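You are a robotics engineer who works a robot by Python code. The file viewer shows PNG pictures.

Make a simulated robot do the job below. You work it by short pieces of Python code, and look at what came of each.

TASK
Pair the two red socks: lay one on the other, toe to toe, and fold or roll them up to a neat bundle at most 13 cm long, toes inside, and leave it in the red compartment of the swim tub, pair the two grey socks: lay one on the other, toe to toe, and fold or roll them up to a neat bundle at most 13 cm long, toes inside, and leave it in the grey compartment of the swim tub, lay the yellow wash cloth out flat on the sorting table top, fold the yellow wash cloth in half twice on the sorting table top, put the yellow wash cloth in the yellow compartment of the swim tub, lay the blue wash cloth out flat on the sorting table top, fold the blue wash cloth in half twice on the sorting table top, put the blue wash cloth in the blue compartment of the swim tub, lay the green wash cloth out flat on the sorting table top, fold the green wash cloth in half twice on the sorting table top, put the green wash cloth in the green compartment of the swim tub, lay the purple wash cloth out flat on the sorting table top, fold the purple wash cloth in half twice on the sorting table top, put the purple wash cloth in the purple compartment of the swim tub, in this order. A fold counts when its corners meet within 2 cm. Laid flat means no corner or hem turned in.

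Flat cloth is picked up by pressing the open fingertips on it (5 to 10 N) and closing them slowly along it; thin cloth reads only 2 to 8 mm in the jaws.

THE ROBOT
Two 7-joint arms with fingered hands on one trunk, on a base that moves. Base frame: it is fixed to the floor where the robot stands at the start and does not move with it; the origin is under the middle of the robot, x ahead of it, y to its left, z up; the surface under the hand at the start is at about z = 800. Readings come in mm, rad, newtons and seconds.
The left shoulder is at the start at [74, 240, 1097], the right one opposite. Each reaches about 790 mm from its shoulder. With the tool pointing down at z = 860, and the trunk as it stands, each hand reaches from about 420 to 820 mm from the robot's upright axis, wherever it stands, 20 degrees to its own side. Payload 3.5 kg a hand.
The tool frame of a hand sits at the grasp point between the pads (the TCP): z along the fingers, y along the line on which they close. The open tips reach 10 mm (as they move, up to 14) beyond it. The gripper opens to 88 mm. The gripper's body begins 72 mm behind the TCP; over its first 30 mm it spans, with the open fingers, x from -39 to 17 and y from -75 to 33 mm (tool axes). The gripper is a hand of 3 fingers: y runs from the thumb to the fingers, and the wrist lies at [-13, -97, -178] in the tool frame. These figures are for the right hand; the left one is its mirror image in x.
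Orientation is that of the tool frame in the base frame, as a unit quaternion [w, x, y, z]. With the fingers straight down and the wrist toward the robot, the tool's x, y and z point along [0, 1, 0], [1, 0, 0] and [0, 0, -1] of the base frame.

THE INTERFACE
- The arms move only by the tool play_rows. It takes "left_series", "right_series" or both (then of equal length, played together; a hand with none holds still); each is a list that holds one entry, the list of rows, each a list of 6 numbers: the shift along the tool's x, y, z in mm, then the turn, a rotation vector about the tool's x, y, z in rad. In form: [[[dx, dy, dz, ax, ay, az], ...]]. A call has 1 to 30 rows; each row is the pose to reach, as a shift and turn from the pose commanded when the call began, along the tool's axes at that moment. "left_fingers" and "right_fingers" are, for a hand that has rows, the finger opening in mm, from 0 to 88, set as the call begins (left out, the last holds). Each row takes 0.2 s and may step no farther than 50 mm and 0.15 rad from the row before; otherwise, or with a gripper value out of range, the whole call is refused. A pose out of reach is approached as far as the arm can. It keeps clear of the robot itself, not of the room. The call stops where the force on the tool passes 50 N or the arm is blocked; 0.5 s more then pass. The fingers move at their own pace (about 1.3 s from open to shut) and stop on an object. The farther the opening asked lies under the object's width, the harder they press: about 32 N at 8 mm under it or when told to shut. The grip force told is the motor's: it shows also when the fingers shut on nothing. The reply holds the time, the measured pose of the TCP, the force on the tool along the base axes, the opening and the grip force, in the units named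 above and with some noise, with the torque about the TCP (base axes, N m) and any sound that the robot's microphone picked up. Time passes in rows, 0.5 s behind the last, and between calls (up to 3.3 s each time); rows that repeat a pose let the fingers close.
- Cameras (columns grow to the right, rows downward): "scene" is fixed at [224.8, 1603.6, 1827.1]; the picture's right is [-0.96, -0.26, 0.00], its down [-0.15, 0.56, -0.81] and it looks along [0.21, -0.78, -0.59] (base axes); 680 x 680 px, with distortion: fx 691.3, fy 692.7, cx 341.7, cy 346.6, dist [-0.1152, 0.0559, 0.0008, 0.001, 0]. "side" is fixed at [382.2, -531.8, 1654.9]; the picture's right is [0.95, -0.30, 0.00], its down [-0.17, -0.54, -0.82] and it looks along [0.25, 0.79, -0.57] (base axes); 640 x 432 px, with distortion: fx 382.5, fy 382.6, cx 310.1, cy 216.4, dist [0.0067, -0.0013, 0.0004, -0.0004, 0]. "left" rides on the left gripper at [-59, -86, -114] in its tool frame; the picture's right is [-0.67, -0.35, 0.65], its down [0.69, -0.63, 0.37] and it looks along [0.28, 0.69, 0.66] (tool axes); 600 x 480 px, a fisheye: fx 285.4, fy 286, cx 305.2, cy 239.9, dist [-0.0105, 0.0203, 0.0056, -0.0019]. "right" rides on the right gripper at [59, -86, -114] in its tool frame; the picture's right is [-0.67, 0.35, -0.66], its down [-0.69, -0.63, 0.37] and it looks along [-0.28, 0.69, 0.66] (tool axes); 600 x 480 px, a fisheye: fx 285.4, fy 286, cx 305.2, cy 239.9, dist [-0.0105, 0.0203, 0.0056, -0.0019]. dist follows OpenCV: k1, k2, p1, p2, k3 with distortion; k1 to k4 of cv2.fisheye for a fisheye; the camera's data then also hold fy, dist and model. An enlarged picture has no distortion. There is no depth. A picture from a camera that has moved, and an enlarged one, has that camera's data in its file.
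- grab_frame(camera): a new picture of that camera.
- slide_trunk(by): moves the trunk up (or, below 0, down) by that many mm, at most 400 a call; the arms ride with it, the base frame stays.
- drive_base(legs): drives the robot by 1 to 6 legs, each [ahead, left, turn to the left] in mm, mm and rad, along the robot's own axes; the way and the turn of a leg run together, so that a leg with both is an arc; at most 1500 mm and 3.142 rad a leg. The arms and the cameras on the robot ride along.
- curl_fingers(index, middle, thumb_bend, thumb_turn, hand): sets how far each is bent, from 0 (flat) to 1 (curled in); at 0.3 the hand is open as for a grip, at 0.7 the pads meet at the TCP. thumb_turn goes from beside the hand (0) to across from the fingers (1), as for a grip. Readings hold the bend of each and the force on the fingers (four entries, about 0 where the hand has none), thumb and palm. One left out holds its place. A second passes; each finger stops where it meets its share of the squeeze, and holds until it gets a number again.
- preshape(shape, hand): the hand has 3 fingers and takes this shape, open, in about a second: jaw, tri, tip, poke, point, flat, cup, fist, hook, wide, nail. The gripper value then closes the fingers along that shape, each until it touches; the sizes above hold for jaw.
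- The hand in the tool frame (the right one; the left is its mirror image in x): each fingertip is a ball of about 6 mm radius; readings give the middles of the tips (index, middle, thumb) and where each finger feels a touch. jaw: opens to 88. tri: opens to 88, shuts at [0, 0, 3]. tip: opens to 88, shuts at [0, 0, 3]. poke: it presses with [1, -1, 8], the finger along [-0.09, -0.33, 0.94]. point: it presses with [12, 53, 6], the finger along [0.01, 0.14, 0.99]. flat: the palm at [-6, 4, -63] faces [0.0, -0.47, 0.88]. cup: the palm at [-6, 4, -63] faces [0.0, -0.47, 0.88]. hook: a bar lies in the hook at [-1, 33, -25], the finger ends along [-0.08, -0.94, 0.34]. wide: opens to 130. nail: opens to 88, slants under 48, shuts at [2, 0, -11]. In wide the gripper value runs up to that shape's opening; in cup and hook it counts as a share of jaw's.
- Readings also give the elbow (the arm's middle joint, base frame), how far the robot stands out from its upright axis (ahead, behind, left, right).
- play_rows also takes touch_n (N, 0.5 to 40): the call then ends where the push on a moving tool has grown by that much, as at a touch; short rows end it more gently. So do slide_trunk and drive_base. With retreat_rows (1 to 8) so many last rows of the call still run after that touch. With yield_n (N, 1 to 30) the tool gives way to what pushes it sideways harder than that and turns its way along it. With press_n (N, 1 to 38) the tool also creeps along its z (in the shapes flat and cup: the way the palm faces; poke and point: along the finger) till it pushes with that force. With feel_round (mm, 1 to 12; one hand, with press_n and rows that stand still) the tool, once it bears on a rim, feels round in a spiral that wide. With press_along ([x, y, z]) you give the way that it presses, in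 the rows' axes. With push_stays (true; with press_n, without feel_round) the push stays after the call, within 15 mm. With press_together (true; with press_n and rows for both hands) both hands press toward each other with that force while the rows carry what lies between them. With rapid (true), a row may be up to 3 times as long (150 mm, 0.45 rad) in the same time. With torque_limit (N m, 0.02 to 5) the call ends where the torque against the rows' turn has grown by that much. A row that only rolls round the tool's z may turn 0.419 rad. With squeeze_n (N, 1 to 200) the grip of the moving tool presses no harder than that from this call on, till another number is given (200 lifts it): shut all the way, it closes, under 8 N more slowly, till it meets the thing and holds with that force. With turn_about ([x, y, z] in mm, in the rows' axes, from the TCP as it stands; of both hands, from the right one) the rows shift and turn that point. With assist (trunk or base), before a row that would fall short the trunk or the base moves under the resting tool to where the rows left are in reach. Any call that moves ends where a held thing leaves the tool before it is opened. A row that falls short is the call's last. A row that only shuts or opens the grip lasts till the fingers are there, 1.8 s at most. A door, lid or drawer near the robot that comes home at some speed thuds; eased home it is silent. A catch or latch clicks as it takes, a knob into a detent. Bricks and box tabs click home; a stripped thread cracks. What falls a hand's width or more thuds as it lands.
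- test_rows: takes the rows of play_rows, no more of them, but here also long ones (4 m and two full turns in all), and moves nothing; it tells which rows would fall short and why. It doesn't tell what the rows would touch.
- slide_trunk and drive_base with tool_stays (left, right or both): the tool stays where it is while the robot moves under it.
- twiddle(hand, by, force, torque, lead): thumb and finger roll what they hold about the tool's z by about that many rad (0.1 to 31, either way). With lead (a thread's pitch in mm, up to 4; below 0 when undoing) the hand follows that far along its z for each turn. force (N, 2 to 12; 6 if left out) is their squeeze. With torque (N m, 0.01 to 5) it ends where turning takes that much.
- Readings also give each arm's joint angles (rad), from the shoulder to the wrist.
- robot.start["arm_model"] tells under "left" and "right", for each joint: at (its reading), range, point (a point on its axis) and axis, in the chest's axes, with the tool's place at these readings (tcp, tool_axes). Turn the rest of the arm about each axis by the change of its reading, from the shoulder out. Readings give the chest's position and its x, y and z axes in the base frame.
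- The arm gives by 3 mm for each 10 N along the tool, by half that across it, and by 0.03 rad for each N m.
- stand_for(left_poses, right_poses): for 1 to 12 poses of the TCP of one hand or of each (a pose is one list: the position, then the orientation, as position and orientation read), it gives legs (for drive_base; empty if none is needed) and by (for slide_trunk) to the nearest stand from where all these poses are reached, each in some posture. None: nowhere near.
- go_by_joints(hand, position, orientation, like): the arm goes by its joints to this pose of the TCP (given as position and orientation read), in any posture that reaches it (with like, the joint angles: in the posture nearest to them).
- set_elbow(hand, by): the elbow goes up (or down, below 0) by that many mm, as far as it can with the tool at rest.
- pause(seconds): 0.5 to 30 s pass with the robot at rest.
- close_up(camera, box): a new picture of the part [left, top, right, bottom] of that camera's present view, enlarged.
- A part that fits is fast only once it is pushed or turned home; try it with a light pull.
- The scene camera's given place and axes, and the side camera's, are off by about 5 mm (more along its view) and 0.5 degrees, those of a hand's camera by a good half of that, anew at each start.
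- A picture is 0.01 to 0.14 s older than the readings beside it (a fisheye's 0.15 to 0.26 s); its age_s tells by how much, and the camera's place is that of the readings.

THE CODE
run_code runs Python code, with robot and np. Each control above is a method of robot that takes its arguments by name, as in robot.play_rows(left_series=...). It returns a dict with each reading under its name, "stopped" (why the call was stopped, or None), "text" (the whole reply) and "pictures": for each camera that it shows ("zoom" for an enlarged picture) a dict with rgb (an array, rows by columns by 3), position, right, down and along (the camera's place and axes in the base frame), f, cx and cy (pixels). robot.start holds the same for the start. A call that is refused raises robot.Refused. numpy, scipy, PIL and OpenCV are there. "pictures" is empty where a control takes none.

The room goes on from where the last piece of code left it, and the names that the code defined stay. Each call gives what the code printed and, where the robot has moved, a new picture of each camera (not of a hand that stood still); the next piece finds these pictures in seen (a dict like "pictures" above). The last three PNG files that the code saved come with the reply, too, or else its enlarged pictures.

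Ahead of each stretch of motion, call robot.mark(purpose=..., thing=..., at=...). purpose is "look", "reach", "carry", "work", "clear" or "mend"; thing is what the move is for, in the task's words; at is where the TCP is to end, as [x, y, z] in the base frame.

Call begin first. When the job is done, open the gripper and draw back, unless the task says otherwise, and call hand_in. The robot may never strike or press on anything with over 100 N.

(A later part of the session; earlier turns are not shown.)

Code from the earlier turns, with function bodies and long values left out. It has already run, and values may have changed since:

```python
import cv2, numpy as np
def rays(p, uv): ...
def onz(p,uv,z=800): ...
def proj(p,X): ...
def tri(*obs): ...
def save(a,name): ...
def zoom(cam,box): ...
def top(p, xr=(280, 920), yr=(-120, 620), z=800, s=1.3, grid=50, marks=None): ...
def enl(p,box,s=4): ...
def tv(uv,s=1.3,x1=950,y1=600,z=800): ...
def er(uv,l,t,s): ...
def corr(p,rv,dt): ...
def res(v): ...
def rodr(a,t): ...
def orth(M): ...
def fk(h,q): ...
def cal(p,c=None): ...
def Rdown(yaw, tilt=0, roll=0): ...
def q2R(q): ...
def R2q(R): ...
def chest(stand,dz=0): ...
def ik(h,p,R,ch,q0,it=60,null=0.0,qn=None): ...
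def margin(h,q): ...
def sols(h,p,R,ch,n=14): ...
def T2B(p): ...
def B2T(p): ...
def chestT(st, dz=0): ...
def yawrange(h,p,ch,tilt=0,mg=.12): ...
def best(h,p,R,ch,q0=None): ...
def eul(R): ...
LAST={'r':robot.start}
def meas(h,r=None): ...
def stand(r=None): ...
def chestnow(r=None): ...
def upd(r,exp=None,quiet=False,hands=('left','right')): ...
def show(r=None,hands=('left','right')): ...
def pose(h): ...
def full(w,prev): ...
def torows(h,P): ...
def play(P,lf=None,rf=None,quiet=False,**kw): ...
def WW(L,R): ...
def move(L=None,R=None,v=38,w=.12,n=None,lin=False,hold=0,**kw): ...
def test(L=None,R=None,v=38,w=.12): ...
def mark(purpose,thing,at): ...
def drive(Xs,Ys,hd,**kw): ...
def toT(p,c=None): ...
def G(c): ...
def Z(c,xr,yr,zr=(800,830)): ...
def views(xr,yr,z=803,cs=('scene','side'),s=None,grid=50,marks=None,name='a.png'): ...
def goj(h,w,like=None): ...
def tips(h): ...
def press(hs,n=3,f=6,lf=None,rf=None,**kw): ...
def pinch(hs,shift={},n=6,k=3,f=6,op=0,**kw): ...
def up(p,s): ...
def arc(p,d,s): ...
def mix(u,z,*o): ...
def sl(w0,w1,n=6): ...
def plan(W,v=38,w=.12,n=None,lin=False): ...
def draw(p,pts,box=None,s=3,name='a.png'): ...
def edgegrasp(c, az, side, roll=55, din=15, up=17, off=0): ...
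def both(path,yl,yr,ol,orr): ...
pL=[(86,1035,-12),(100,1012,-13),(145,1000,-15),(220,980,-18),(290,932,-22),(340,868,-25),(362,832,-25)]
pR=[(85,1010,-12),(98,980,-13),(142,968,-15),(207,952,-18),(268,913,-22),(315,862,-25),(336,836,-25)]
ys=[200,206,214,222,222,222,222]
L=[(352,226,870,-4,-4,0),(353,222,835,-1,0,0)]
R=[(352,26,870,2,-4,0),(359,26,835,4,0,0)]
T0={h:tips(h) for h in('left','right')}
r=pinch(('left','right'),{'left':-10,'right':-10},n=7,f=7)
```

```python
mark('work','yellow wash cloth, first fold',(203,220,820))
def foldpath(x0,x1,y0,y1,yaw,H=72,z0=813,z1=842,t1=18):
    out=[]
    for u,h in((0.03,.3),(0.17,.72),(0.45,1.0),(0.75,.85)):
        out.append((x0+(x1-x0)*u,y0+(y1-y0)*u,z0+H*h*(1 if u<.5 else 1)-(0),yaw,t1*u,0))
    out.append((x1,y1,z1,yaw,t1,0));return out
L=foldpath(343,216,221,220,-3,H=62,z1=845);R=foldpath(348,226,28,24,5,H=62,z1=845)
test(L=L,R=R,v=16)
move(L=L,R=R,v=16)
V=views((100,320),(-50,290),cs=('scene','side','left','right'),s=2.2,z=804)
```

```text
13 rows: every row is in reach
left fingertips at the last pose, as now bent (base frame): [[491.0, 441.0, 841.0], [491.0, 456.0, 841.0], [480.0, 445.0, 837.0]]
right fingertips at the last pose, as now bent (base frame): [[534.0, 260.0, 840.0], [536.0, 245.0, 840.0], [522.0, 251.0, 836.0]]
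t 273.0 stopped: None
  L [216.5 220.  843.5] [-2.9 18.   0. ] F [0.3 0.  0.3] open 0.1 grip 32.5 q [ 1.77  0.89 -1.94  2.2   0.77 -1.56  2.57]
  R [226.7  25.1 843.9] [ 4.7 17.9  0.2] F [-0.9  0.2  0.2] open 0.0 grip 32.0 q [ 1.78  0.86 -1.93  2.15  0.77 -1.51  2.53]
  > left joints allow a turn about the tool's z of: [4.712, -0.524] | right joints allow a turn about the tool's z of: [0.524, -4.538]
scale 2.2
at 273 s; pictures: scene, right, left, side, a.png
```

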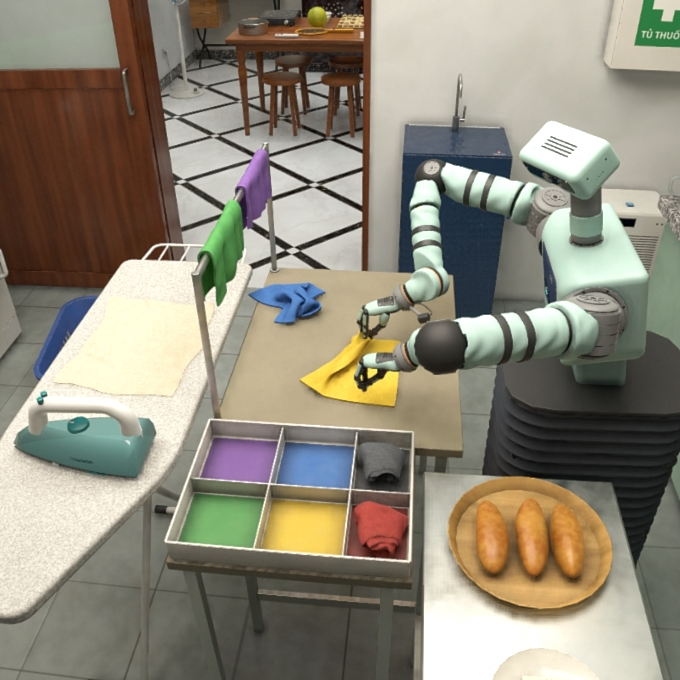

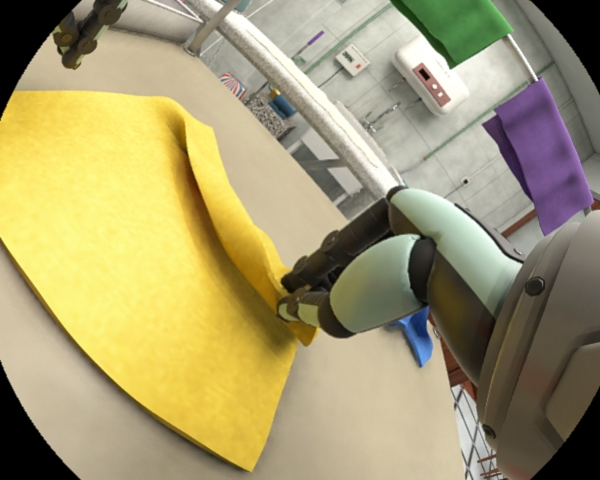

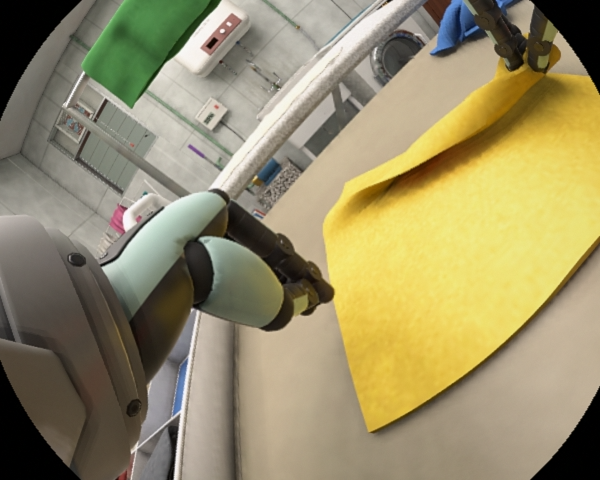

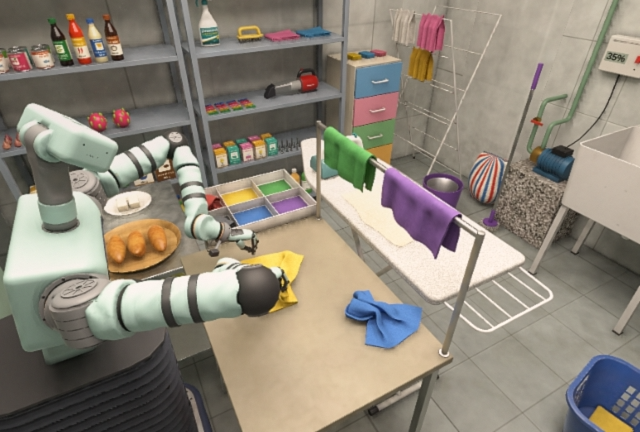

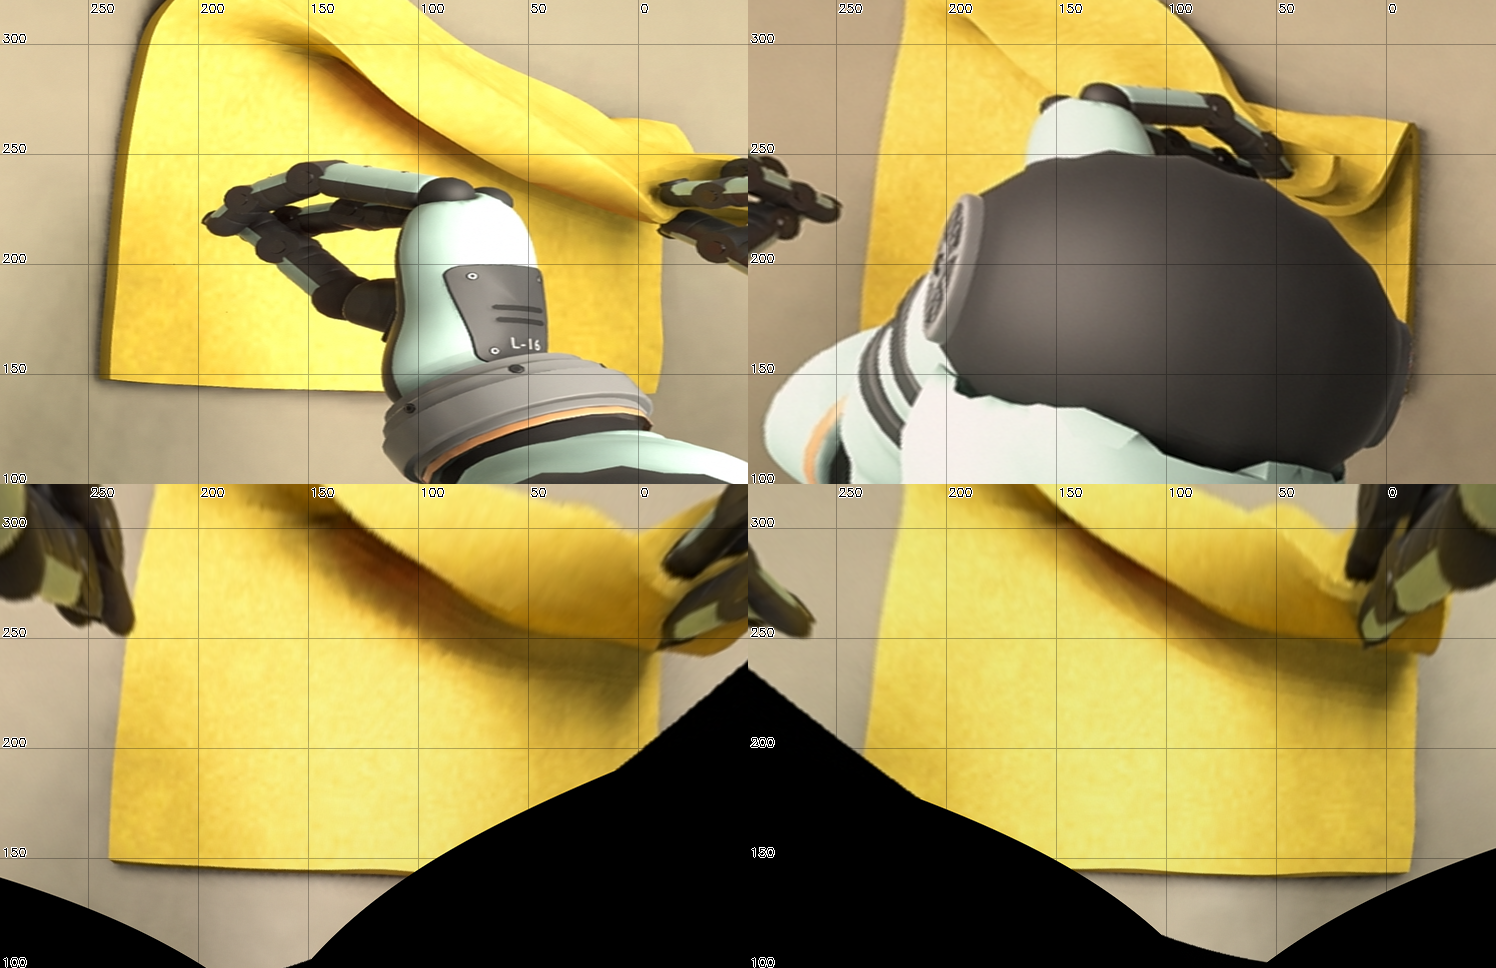

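```python
V=views((200,420),(0,280),cs=('scene','side','left','right'),s=2.6,z=804)
za=Z('scene',(200,400),(0,260),(800,860));save(za['rgb'],'b.png')
```

```text
scale 2.6
at 273 s; pictures: a.png, b.png
```

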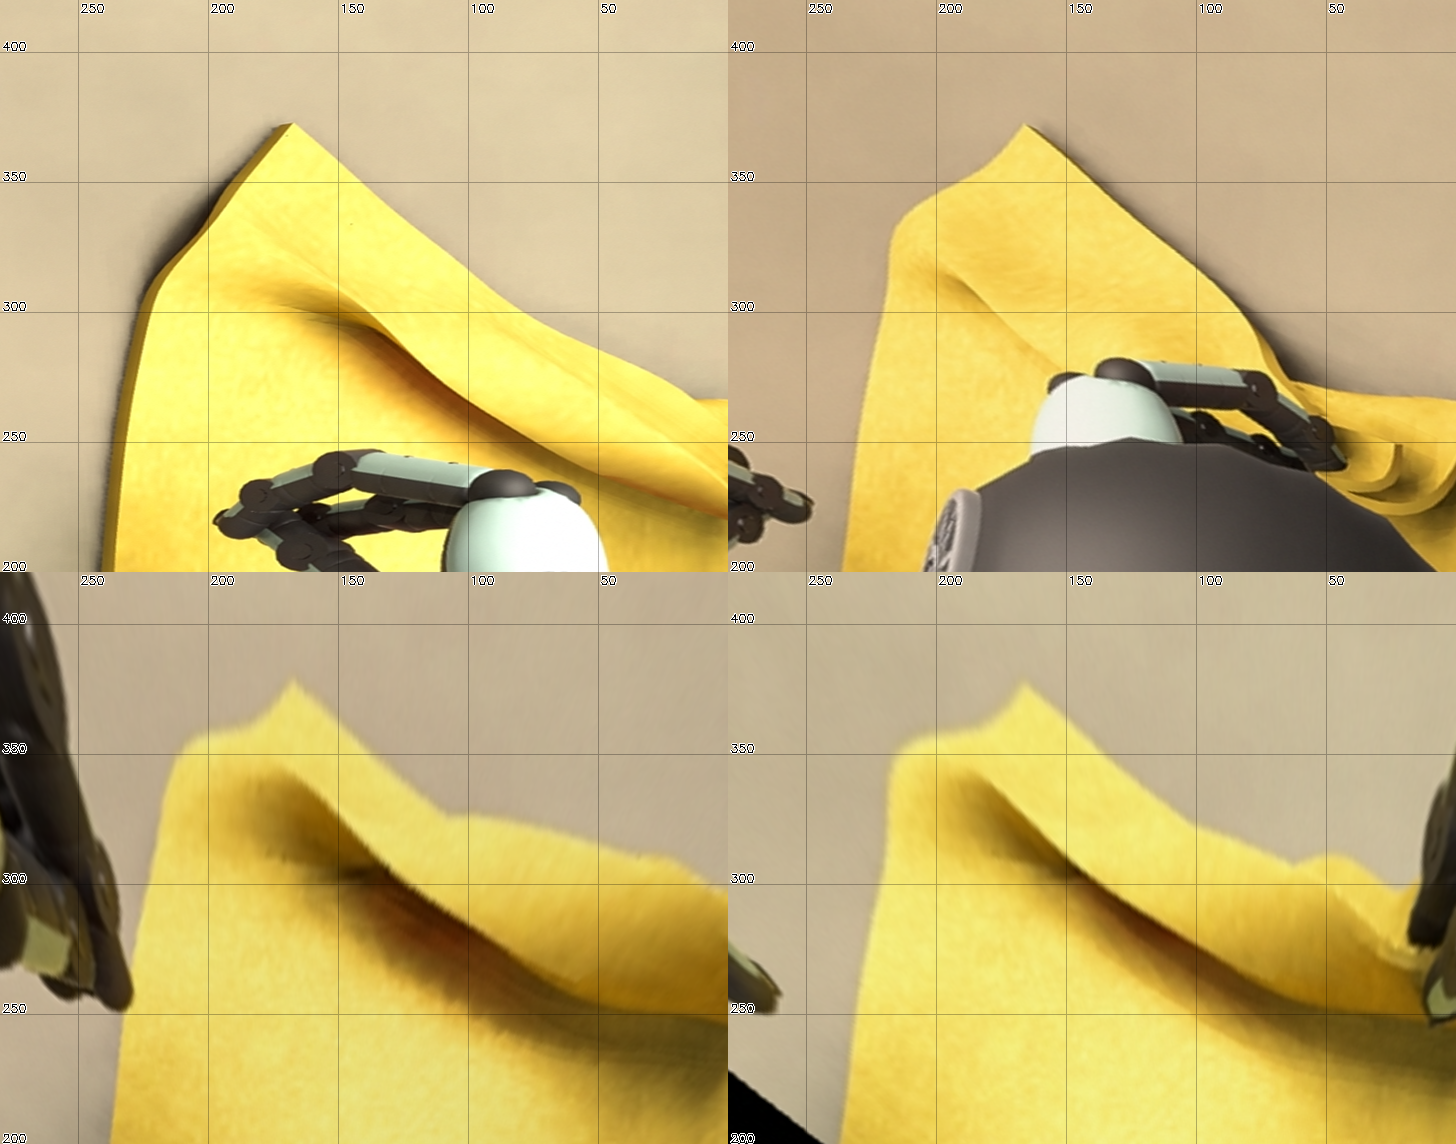

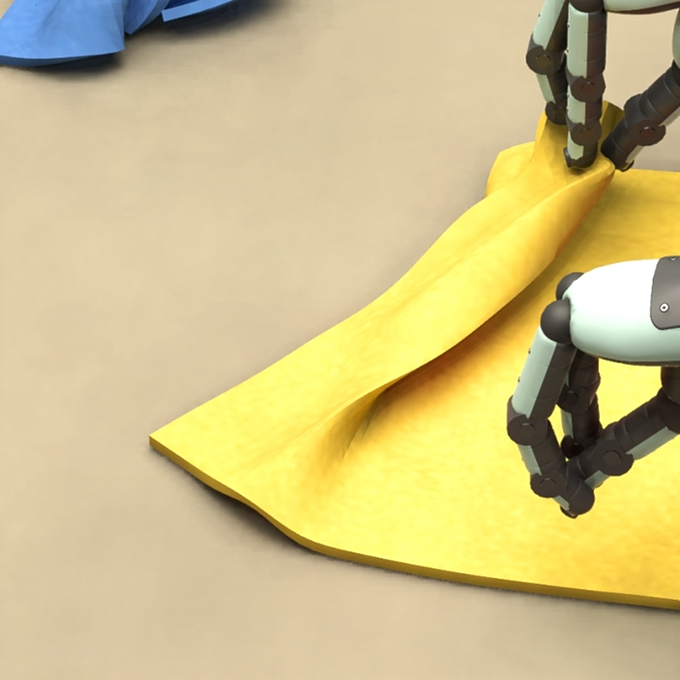

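```python
print(LAST['r']['left_fingertips'],LAST['r']['right_fingertips'])
mark('mend','yellow wash cloth, pinch the far left corner again',(331,173,813))
move(L=[(250,208,868,-15,10),(320,178,862,-38,2),(330,173,840,-42,0)],lf=45,v=22,quiet=True)
move(L=[(330,173,816)],v=12,quiet=True)
r=press(('left',),n=4,f=8);print(tips('left'))
za=Z('scene',(290,380),(130,230),(800,860));save(za['rgb'],'a.png')
r=pinch(('left',),{'left':-6},n=8,f=8)
print(r['left_fingertips'])
za=Z('scene',(290,380),(130,230),(800,860));save(za['rgb'],'b.png')
save(enl(G('left'),(240,220,400,380),4),'c.png')
```

```text
[[-5.4, -3.2, 1.4], [9.5, -1.0, 2.2], [2.2, 0.9, 0.4]] [[5.6, 3.0, 4.5], [-10.1, 1.4, 2.7], [-0.1, -11.6, 3.5]]
t 277.4 stopped: None
  L [330.3 169.8 812.9] [-41.9  -0.    0. ] F [ 0.4 -0.2  6.9] open 44.3 grip 0.1 q [ 1.91  0.64 -2.14  1.35  1.85 -0.28  0.43]
  > left joints allow a turn about the tool's z of: [0.0, 0.0]
[[347.87 147.1  809.3 ]
 [357.13 157.87 809.8 ]
 [308.86 189.57 811.4 ]]
t 279.5 stopped: None
  L [326.4 173.9 813.3] [-42.   -0.1   0.1] F [ 0.4 -1.3  8.6] open 0.3 grip 11.3 q [ 1.93  0.65 -2.16  1.38  1.83 -0.26  0.46]
  > left joints allow a turn about the tool's z of: [0.0, 0.0]
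[[-4.6, 3.7, 3.9], [8.9, 2.0, 4.7], [-0.3, -14.9, 2.0]]
at 280 s; pictures: scene, left, side, a.png, b.png, c.png
```

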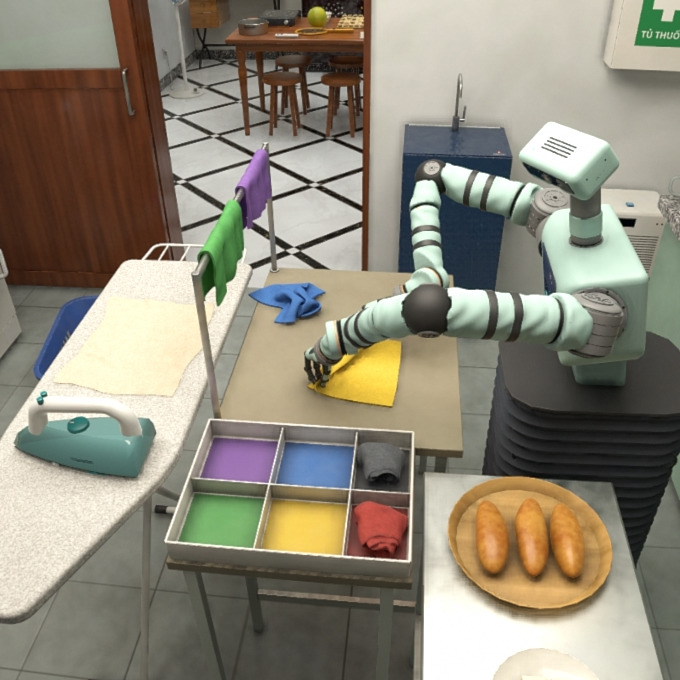

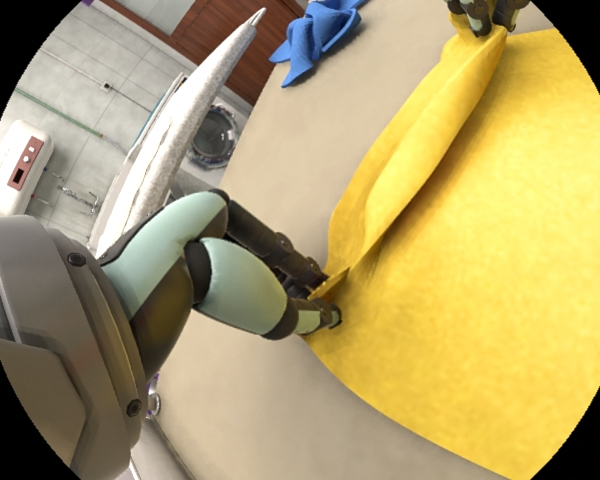

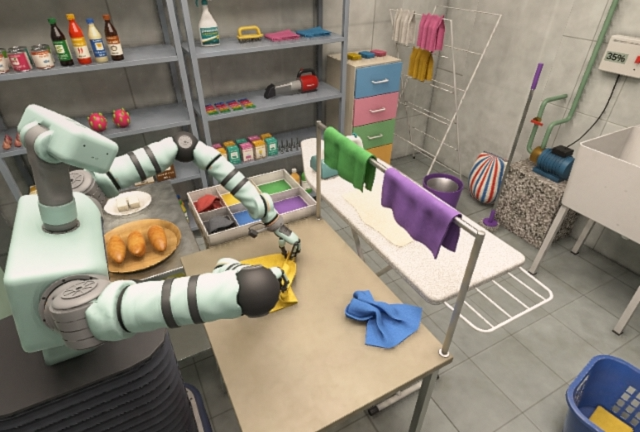

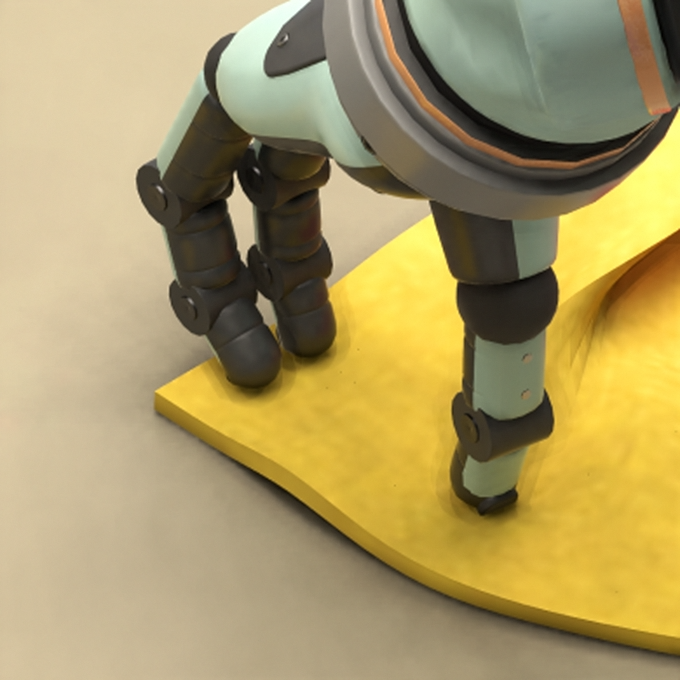

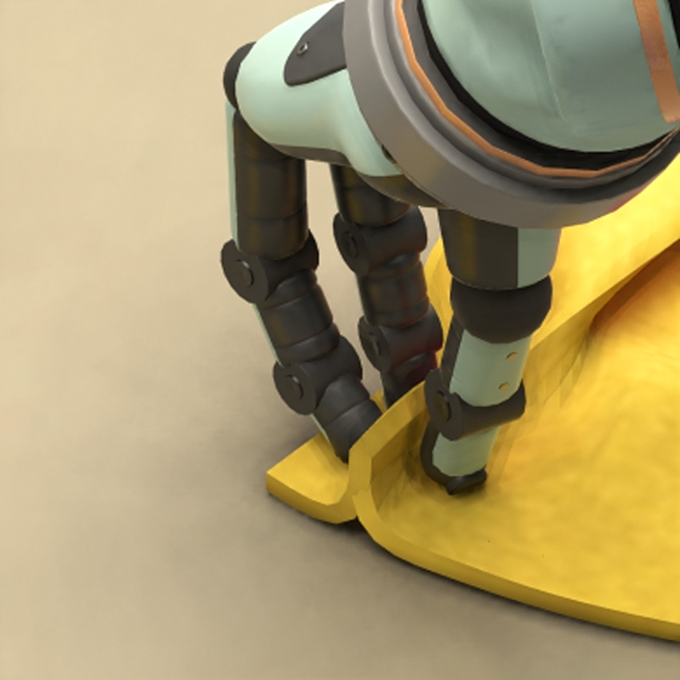

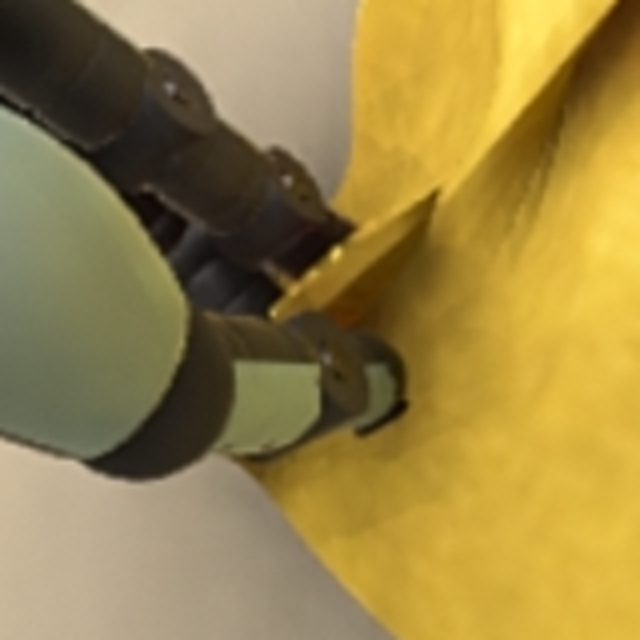

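```python
show()
print(pose('left'), pose('right'))
views((100,430),(-80,320),z=804,cs=('scene','side'))
import inspect
```

```text
t 279.5 stopped: None
  L [326.4 173.9 813.3] [-42.   -0.1   0.1] F [ 0.4 -1.3  8.6] open 0.3 grip 11.3 q [ 1.93  0.65 -2.16  1.38  1.83 -0.26  0.46]
  R [225.9  25.  844.4] [ 4.7 17.9  0.2] F [ 0.6 -0.1 -0.1] open 0.0 grip 31.9 q [ 1.78  0.87 -1.93  2.15  0.77 -1.51  2.53]
  > left joints allow a turn about the tool's z of: [0.0, 0.0]
[325.83 173.83 810.83 -42.    -0.     0.  ] [226.  24. 845.   5.  18.  -0.]
scale 1.9
at 280 s; pictures: a.png
```

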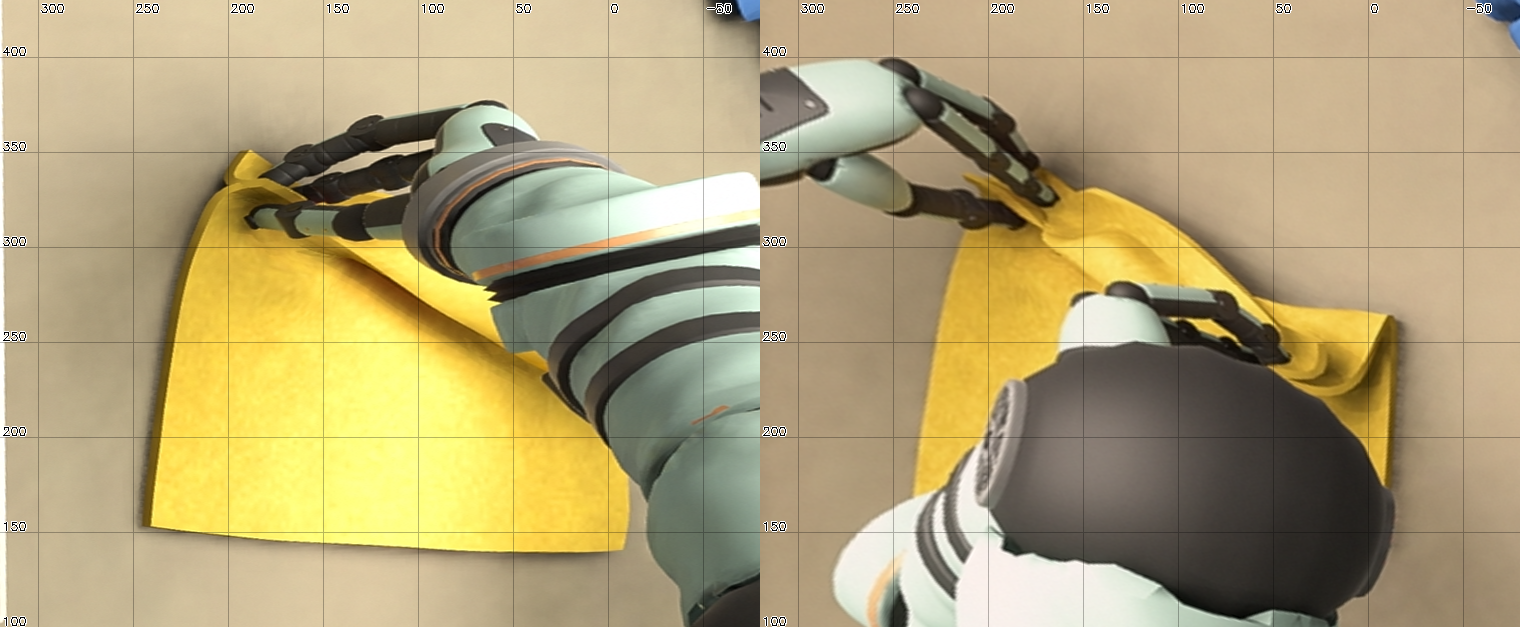

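```python
pl=G('left');pr=G('right');ps=G('scene');pd=G('side')
save(np.concatenate([pl['rgb'],pr['rgb']],1),'a.png')
save(ps['rgb'],'b.png');save(pd['rgb'],'c.png')
print(tips('left'),tips('right'))
L=[(320,177,835,-38,3,0),(298,190,864,-26,8,0),(265,206,872,-12,14,0),(232,217,852,-4,18,0)]
R=[(226,24,848,5,18,0),(228,24,854,4,18,0),(228,24,858,3,18,0),(222,22,850,3,18,0)]
test(L=L,R=R)
```

```text
[[326.05 168.02 809.39]
 [333.81 179.2  808.61]
 [315.09 183.65 811.33]] [[229.69  30.92 841.06]
 [228.92  15.09 842.22]
 [217.55  23.9  838.63]]
8 rows: every row is in reach
left fingertips at the last pose, as now bent (base frame): [[510.0, 441.0, 848.0], [508.0, 455.0, 848.0], [492.0, 444.0, 843.0]]
right fingertips at the last pose, as now bent (base frame): [[531.0, 258.0, 845.0], [533.0, 242.0, 845.0], [520.0, 249.0, 842.0]]
at 280 s; pictures: scene, side, a.png, b.png, c.png
```

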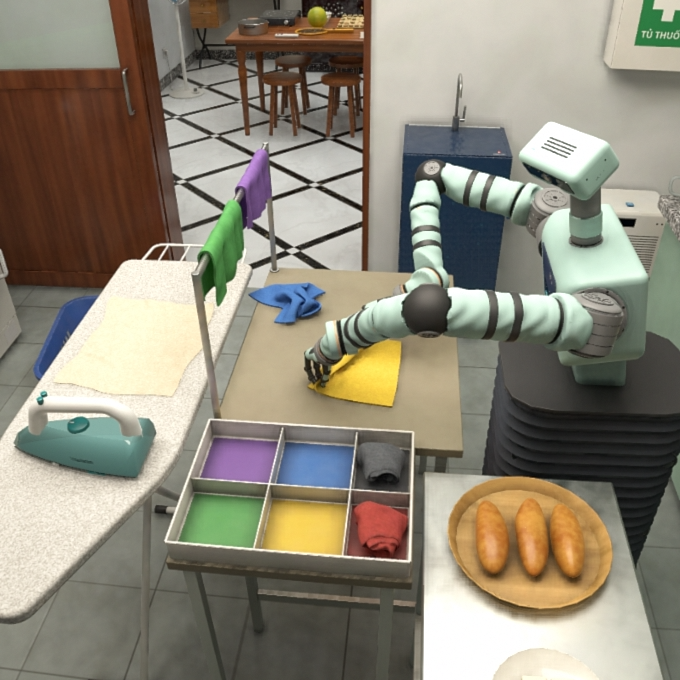

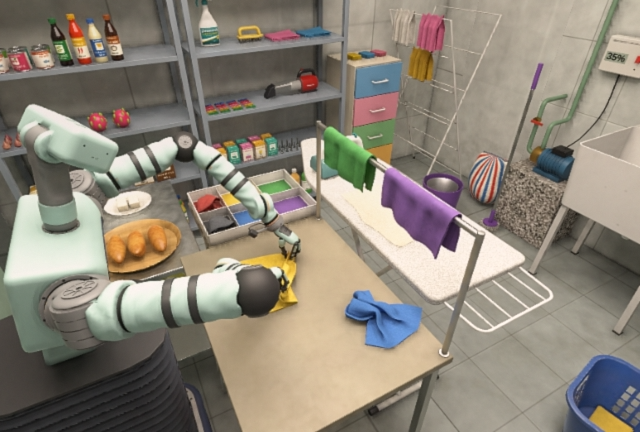

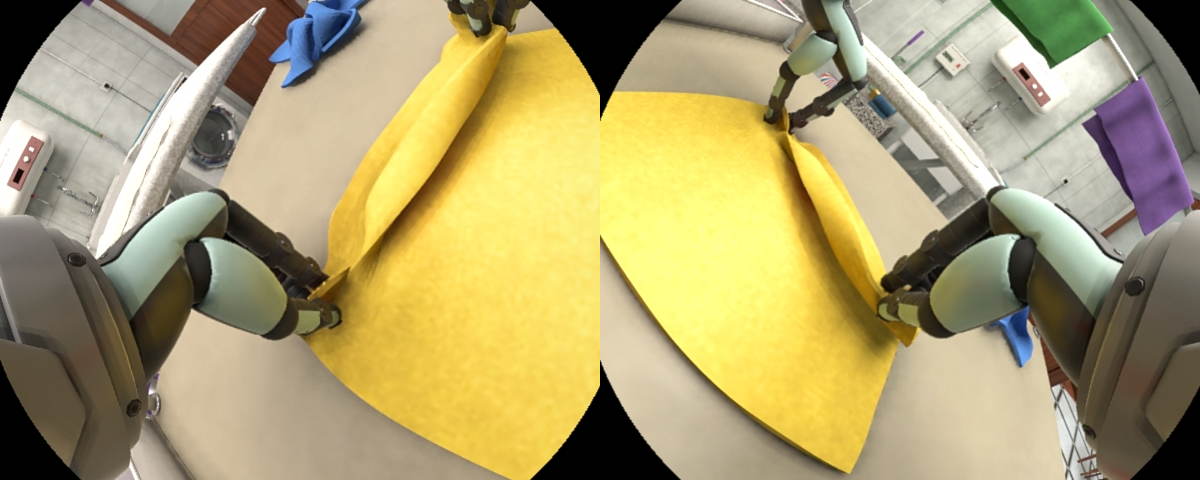

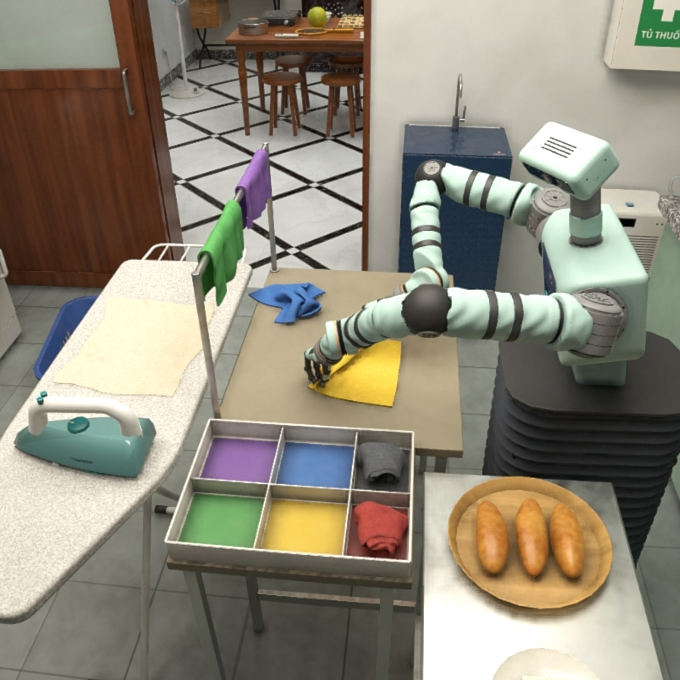

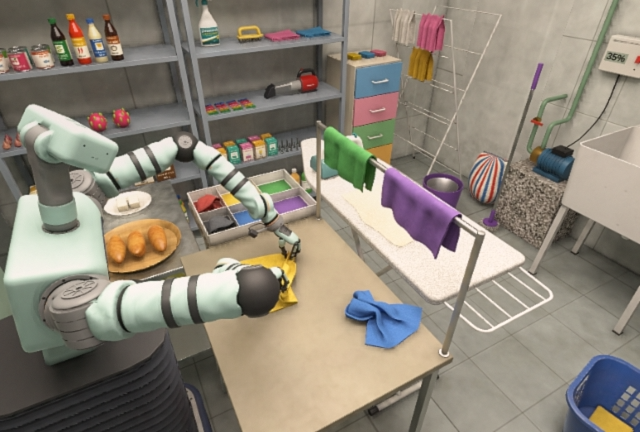

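```python
mark('work','yellow wash cloth',(232,214,852))
L=[(320,177,835,-38,3,0),(298,189,864,-26,8,0),(265,203,872,-12,14,0),(236,213,856,-4,18,0)]
R=[(226,24,848,5,18,0),(228,24,854,4,18,0),(228,24,858,3,18,0),(224,23,853,3,18,0)]
move(L=L,R=R,v=22,w=.09)
views((100,430),(-80,320),z=804,cs=('scene','side'))
```

```text
t 282.3 stopped: None
  L [236.4 212.9 855.3] [-4.1 18.2 -0.1] F [-0.2 -0.9 -0.3] open 0.3 grip 31.7 q [ 1.73  0.92 -1.83  2.15  0.78 -1.5   2.43]
  R [223.6  23.3 851.8] [ 3.1 17.9 -0.1] F [ 0.  -0.3  0. ] open 0.0 grip 31.4 q [ 1.79  0.87 -1.91  2.17  0.82 -1.56  2.55]
  > left joints allow a turn about the tool's z of: [4.363, -0.524] | right joints allow a turn about the tool's z of: [0.524, -4.538]
scale 1.9
at 283 s; pictures: scene, right, left, side, a.png
```

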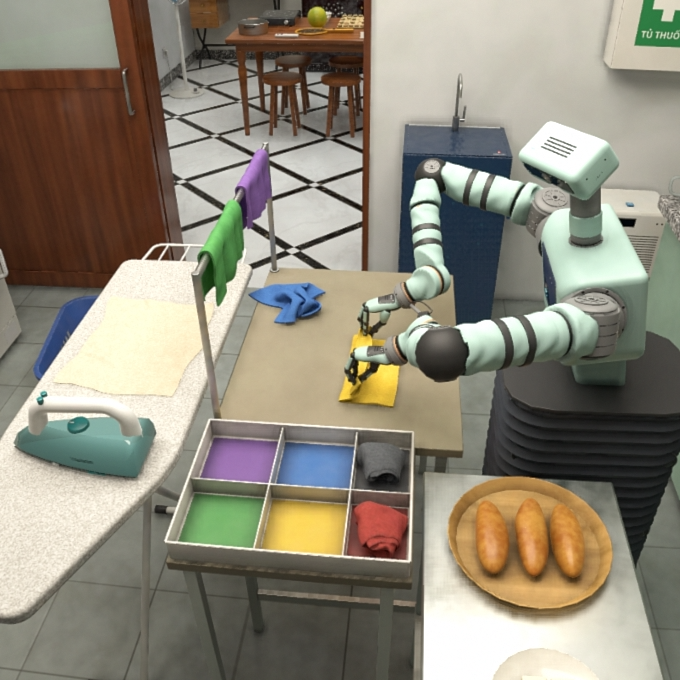

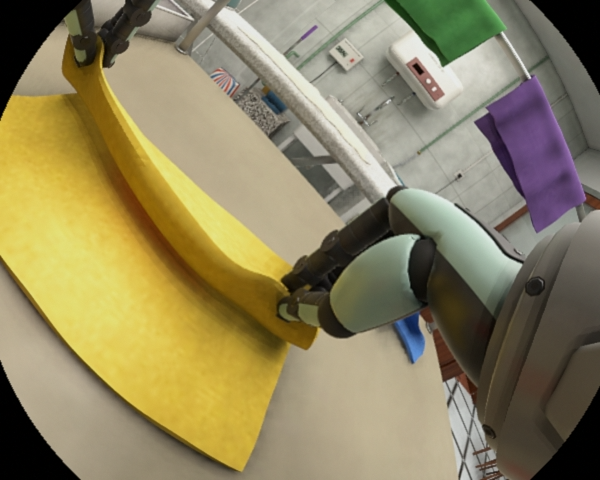

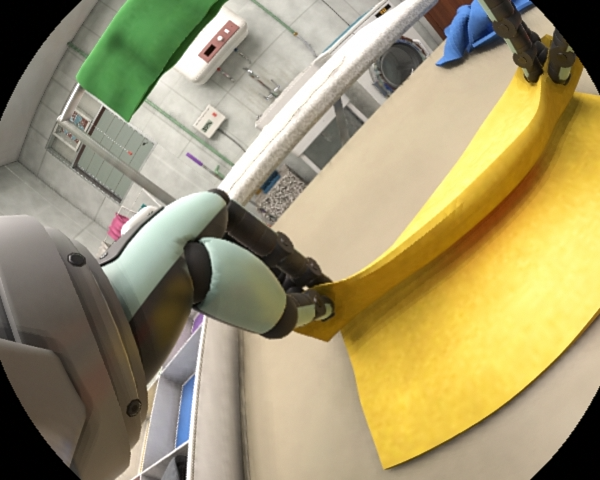

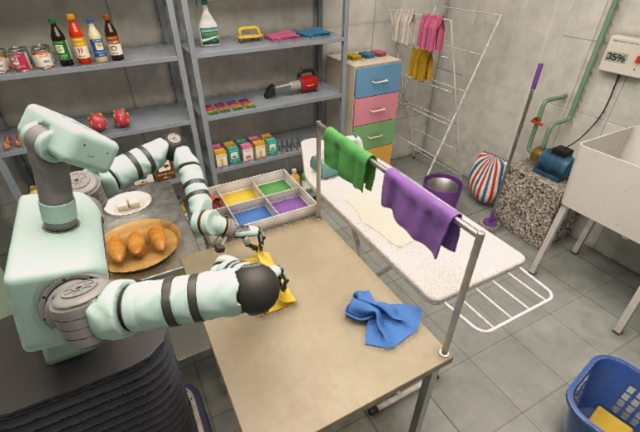

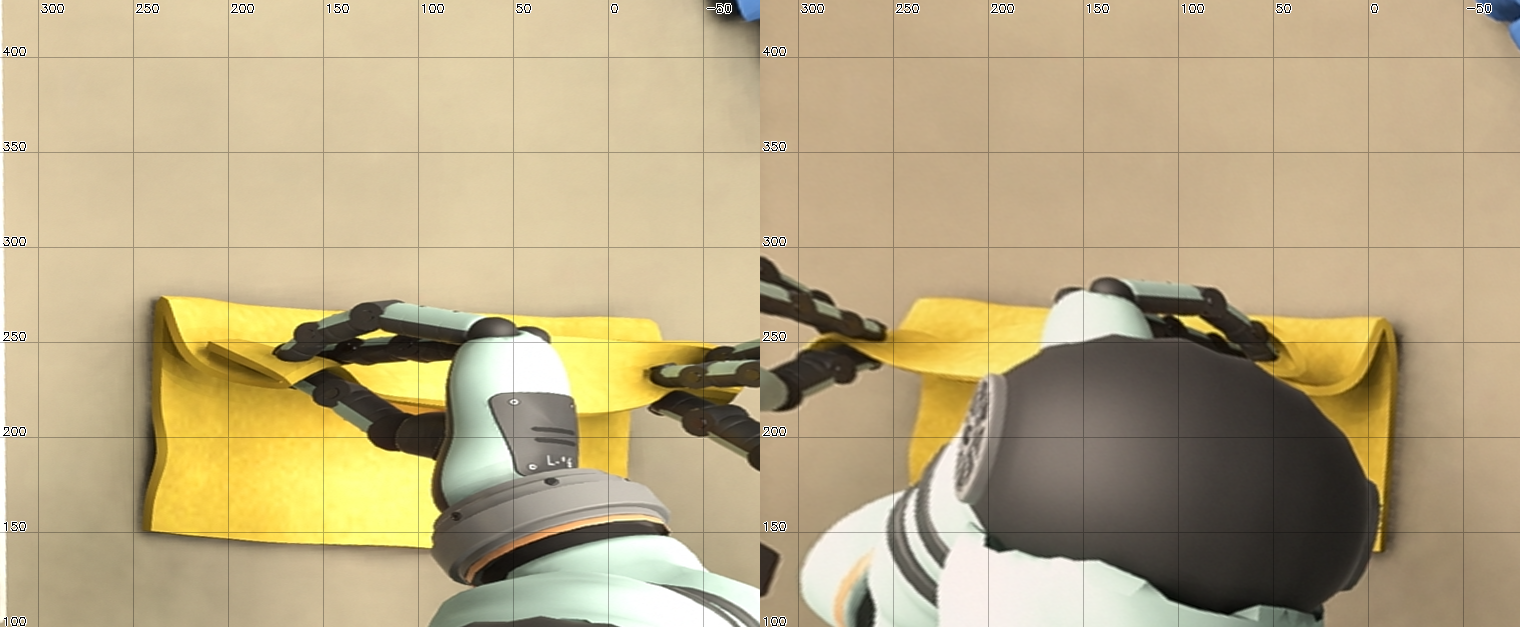

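```python
a=Z('scene',(190,290),(180,260),(800,870));b=Z('side',(180,290),(-30,60),(800,870))
pl=G('left');pr=G('right')
import cv2
def rs(im,h=480): return cv2.resize(im,(int(im.shape[1]*h/im.shape[0]),h))
save(np.concatenate([rs(a['rgb'],600),rs(b['rgb'],600)],1),'a.png')
def cu(cam,box):
    r=robot.close_up(camera=cam,box=box);return r['pictures']['zoom']['rgb']
save(np.concatenate([rs(cu('left',[480,10,600,130]),600),rs(cu('right',[30,10,150,130]),600)],1),'b.png')
print(tips('left'),tips('right'))
```

```text
[[238.01 207.92 852.9 ]
 [238.96 222.89 852.93]
 [228.92 214.39 850.18]] [[227.56  29.14 848.43]
 [226.32  13.36 849.68]
 [215.22  22.48 846.03]]
at 283 s; pictures: a.png, b.png
```

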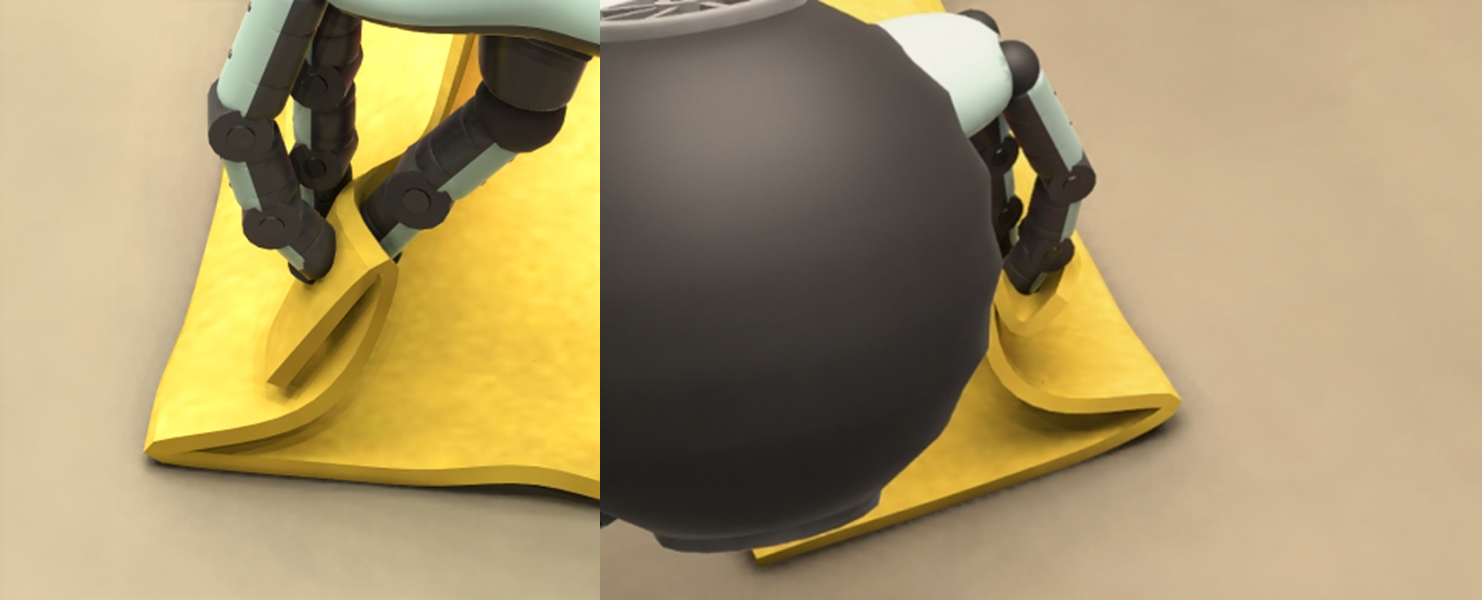

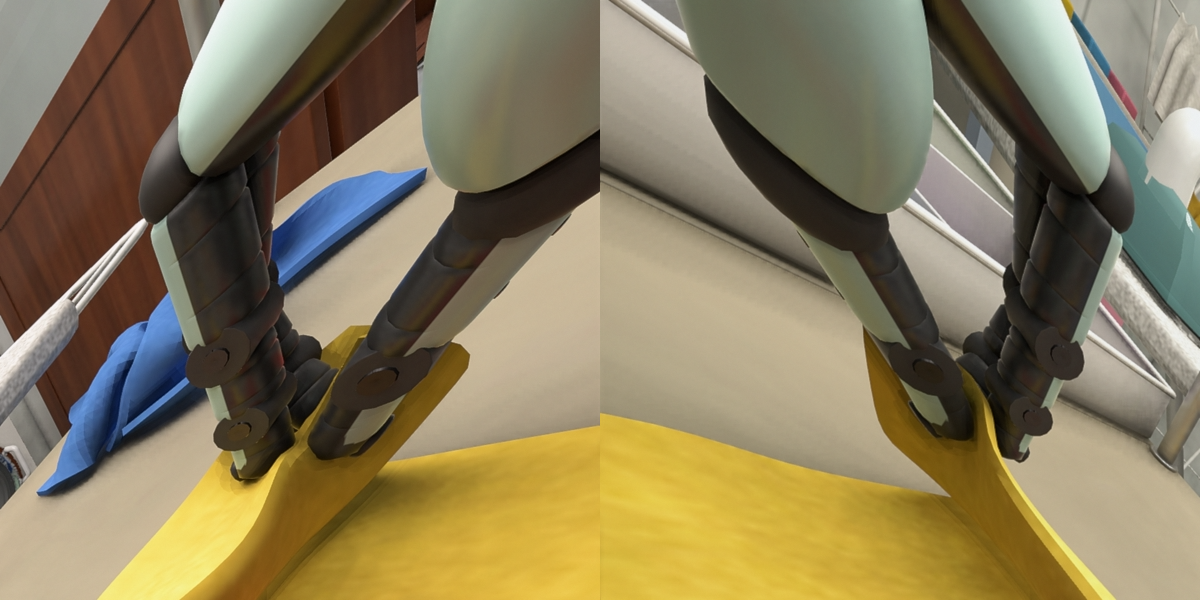

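```python
mark('work','yellow wash cloth',(218,216,834))
move(L=[(218,216,833,-2,20,0)],R=[(206,19,833,1,20,0)],v=10,quiet=True)
mark('clear','yellow wash cloth',(205,216,915))
P={}
for h in('left','right'):
    p=pose(h);P[h]=np.array([p+[dx,0,dz,0,0,0] for dx,dz in((0,1),(0,3),(0,7),(-1,13),(-2,22),(-4,36),(-7,55),(-10,72),(-12,82))])
play(P,lf=80,rf=80)
views((100,330),(-60,300),z=808,cs=('scene','side','left','right'))
```

```text
t 286.9 stopped: None
  L [204.1 215.9 914.6] [-2.2 19.7  0.3] F [0.3 0.1 0.5] open 79.4 grip 0.2 q [ 1.84  0.99 -1.77  2.34  0.99 -1.71  2.51]
  R [193.8  18.3 913.4] [ 1.  19.9 -0.1] F [-0.1  0.   0.6] open 78.0 grip 0.1 q [ 1.91  0.95 -1.84  2.37  1.03 -1.75  2.63]
  > left joints allow a turn about the tool's z of: [4.189, -0.349] | right joints allow a turn about the tool's z of: [0.349, -4.189]
scale 2.111111111111111
at 287 s; pictures: scene, right, left, side, a.png
```

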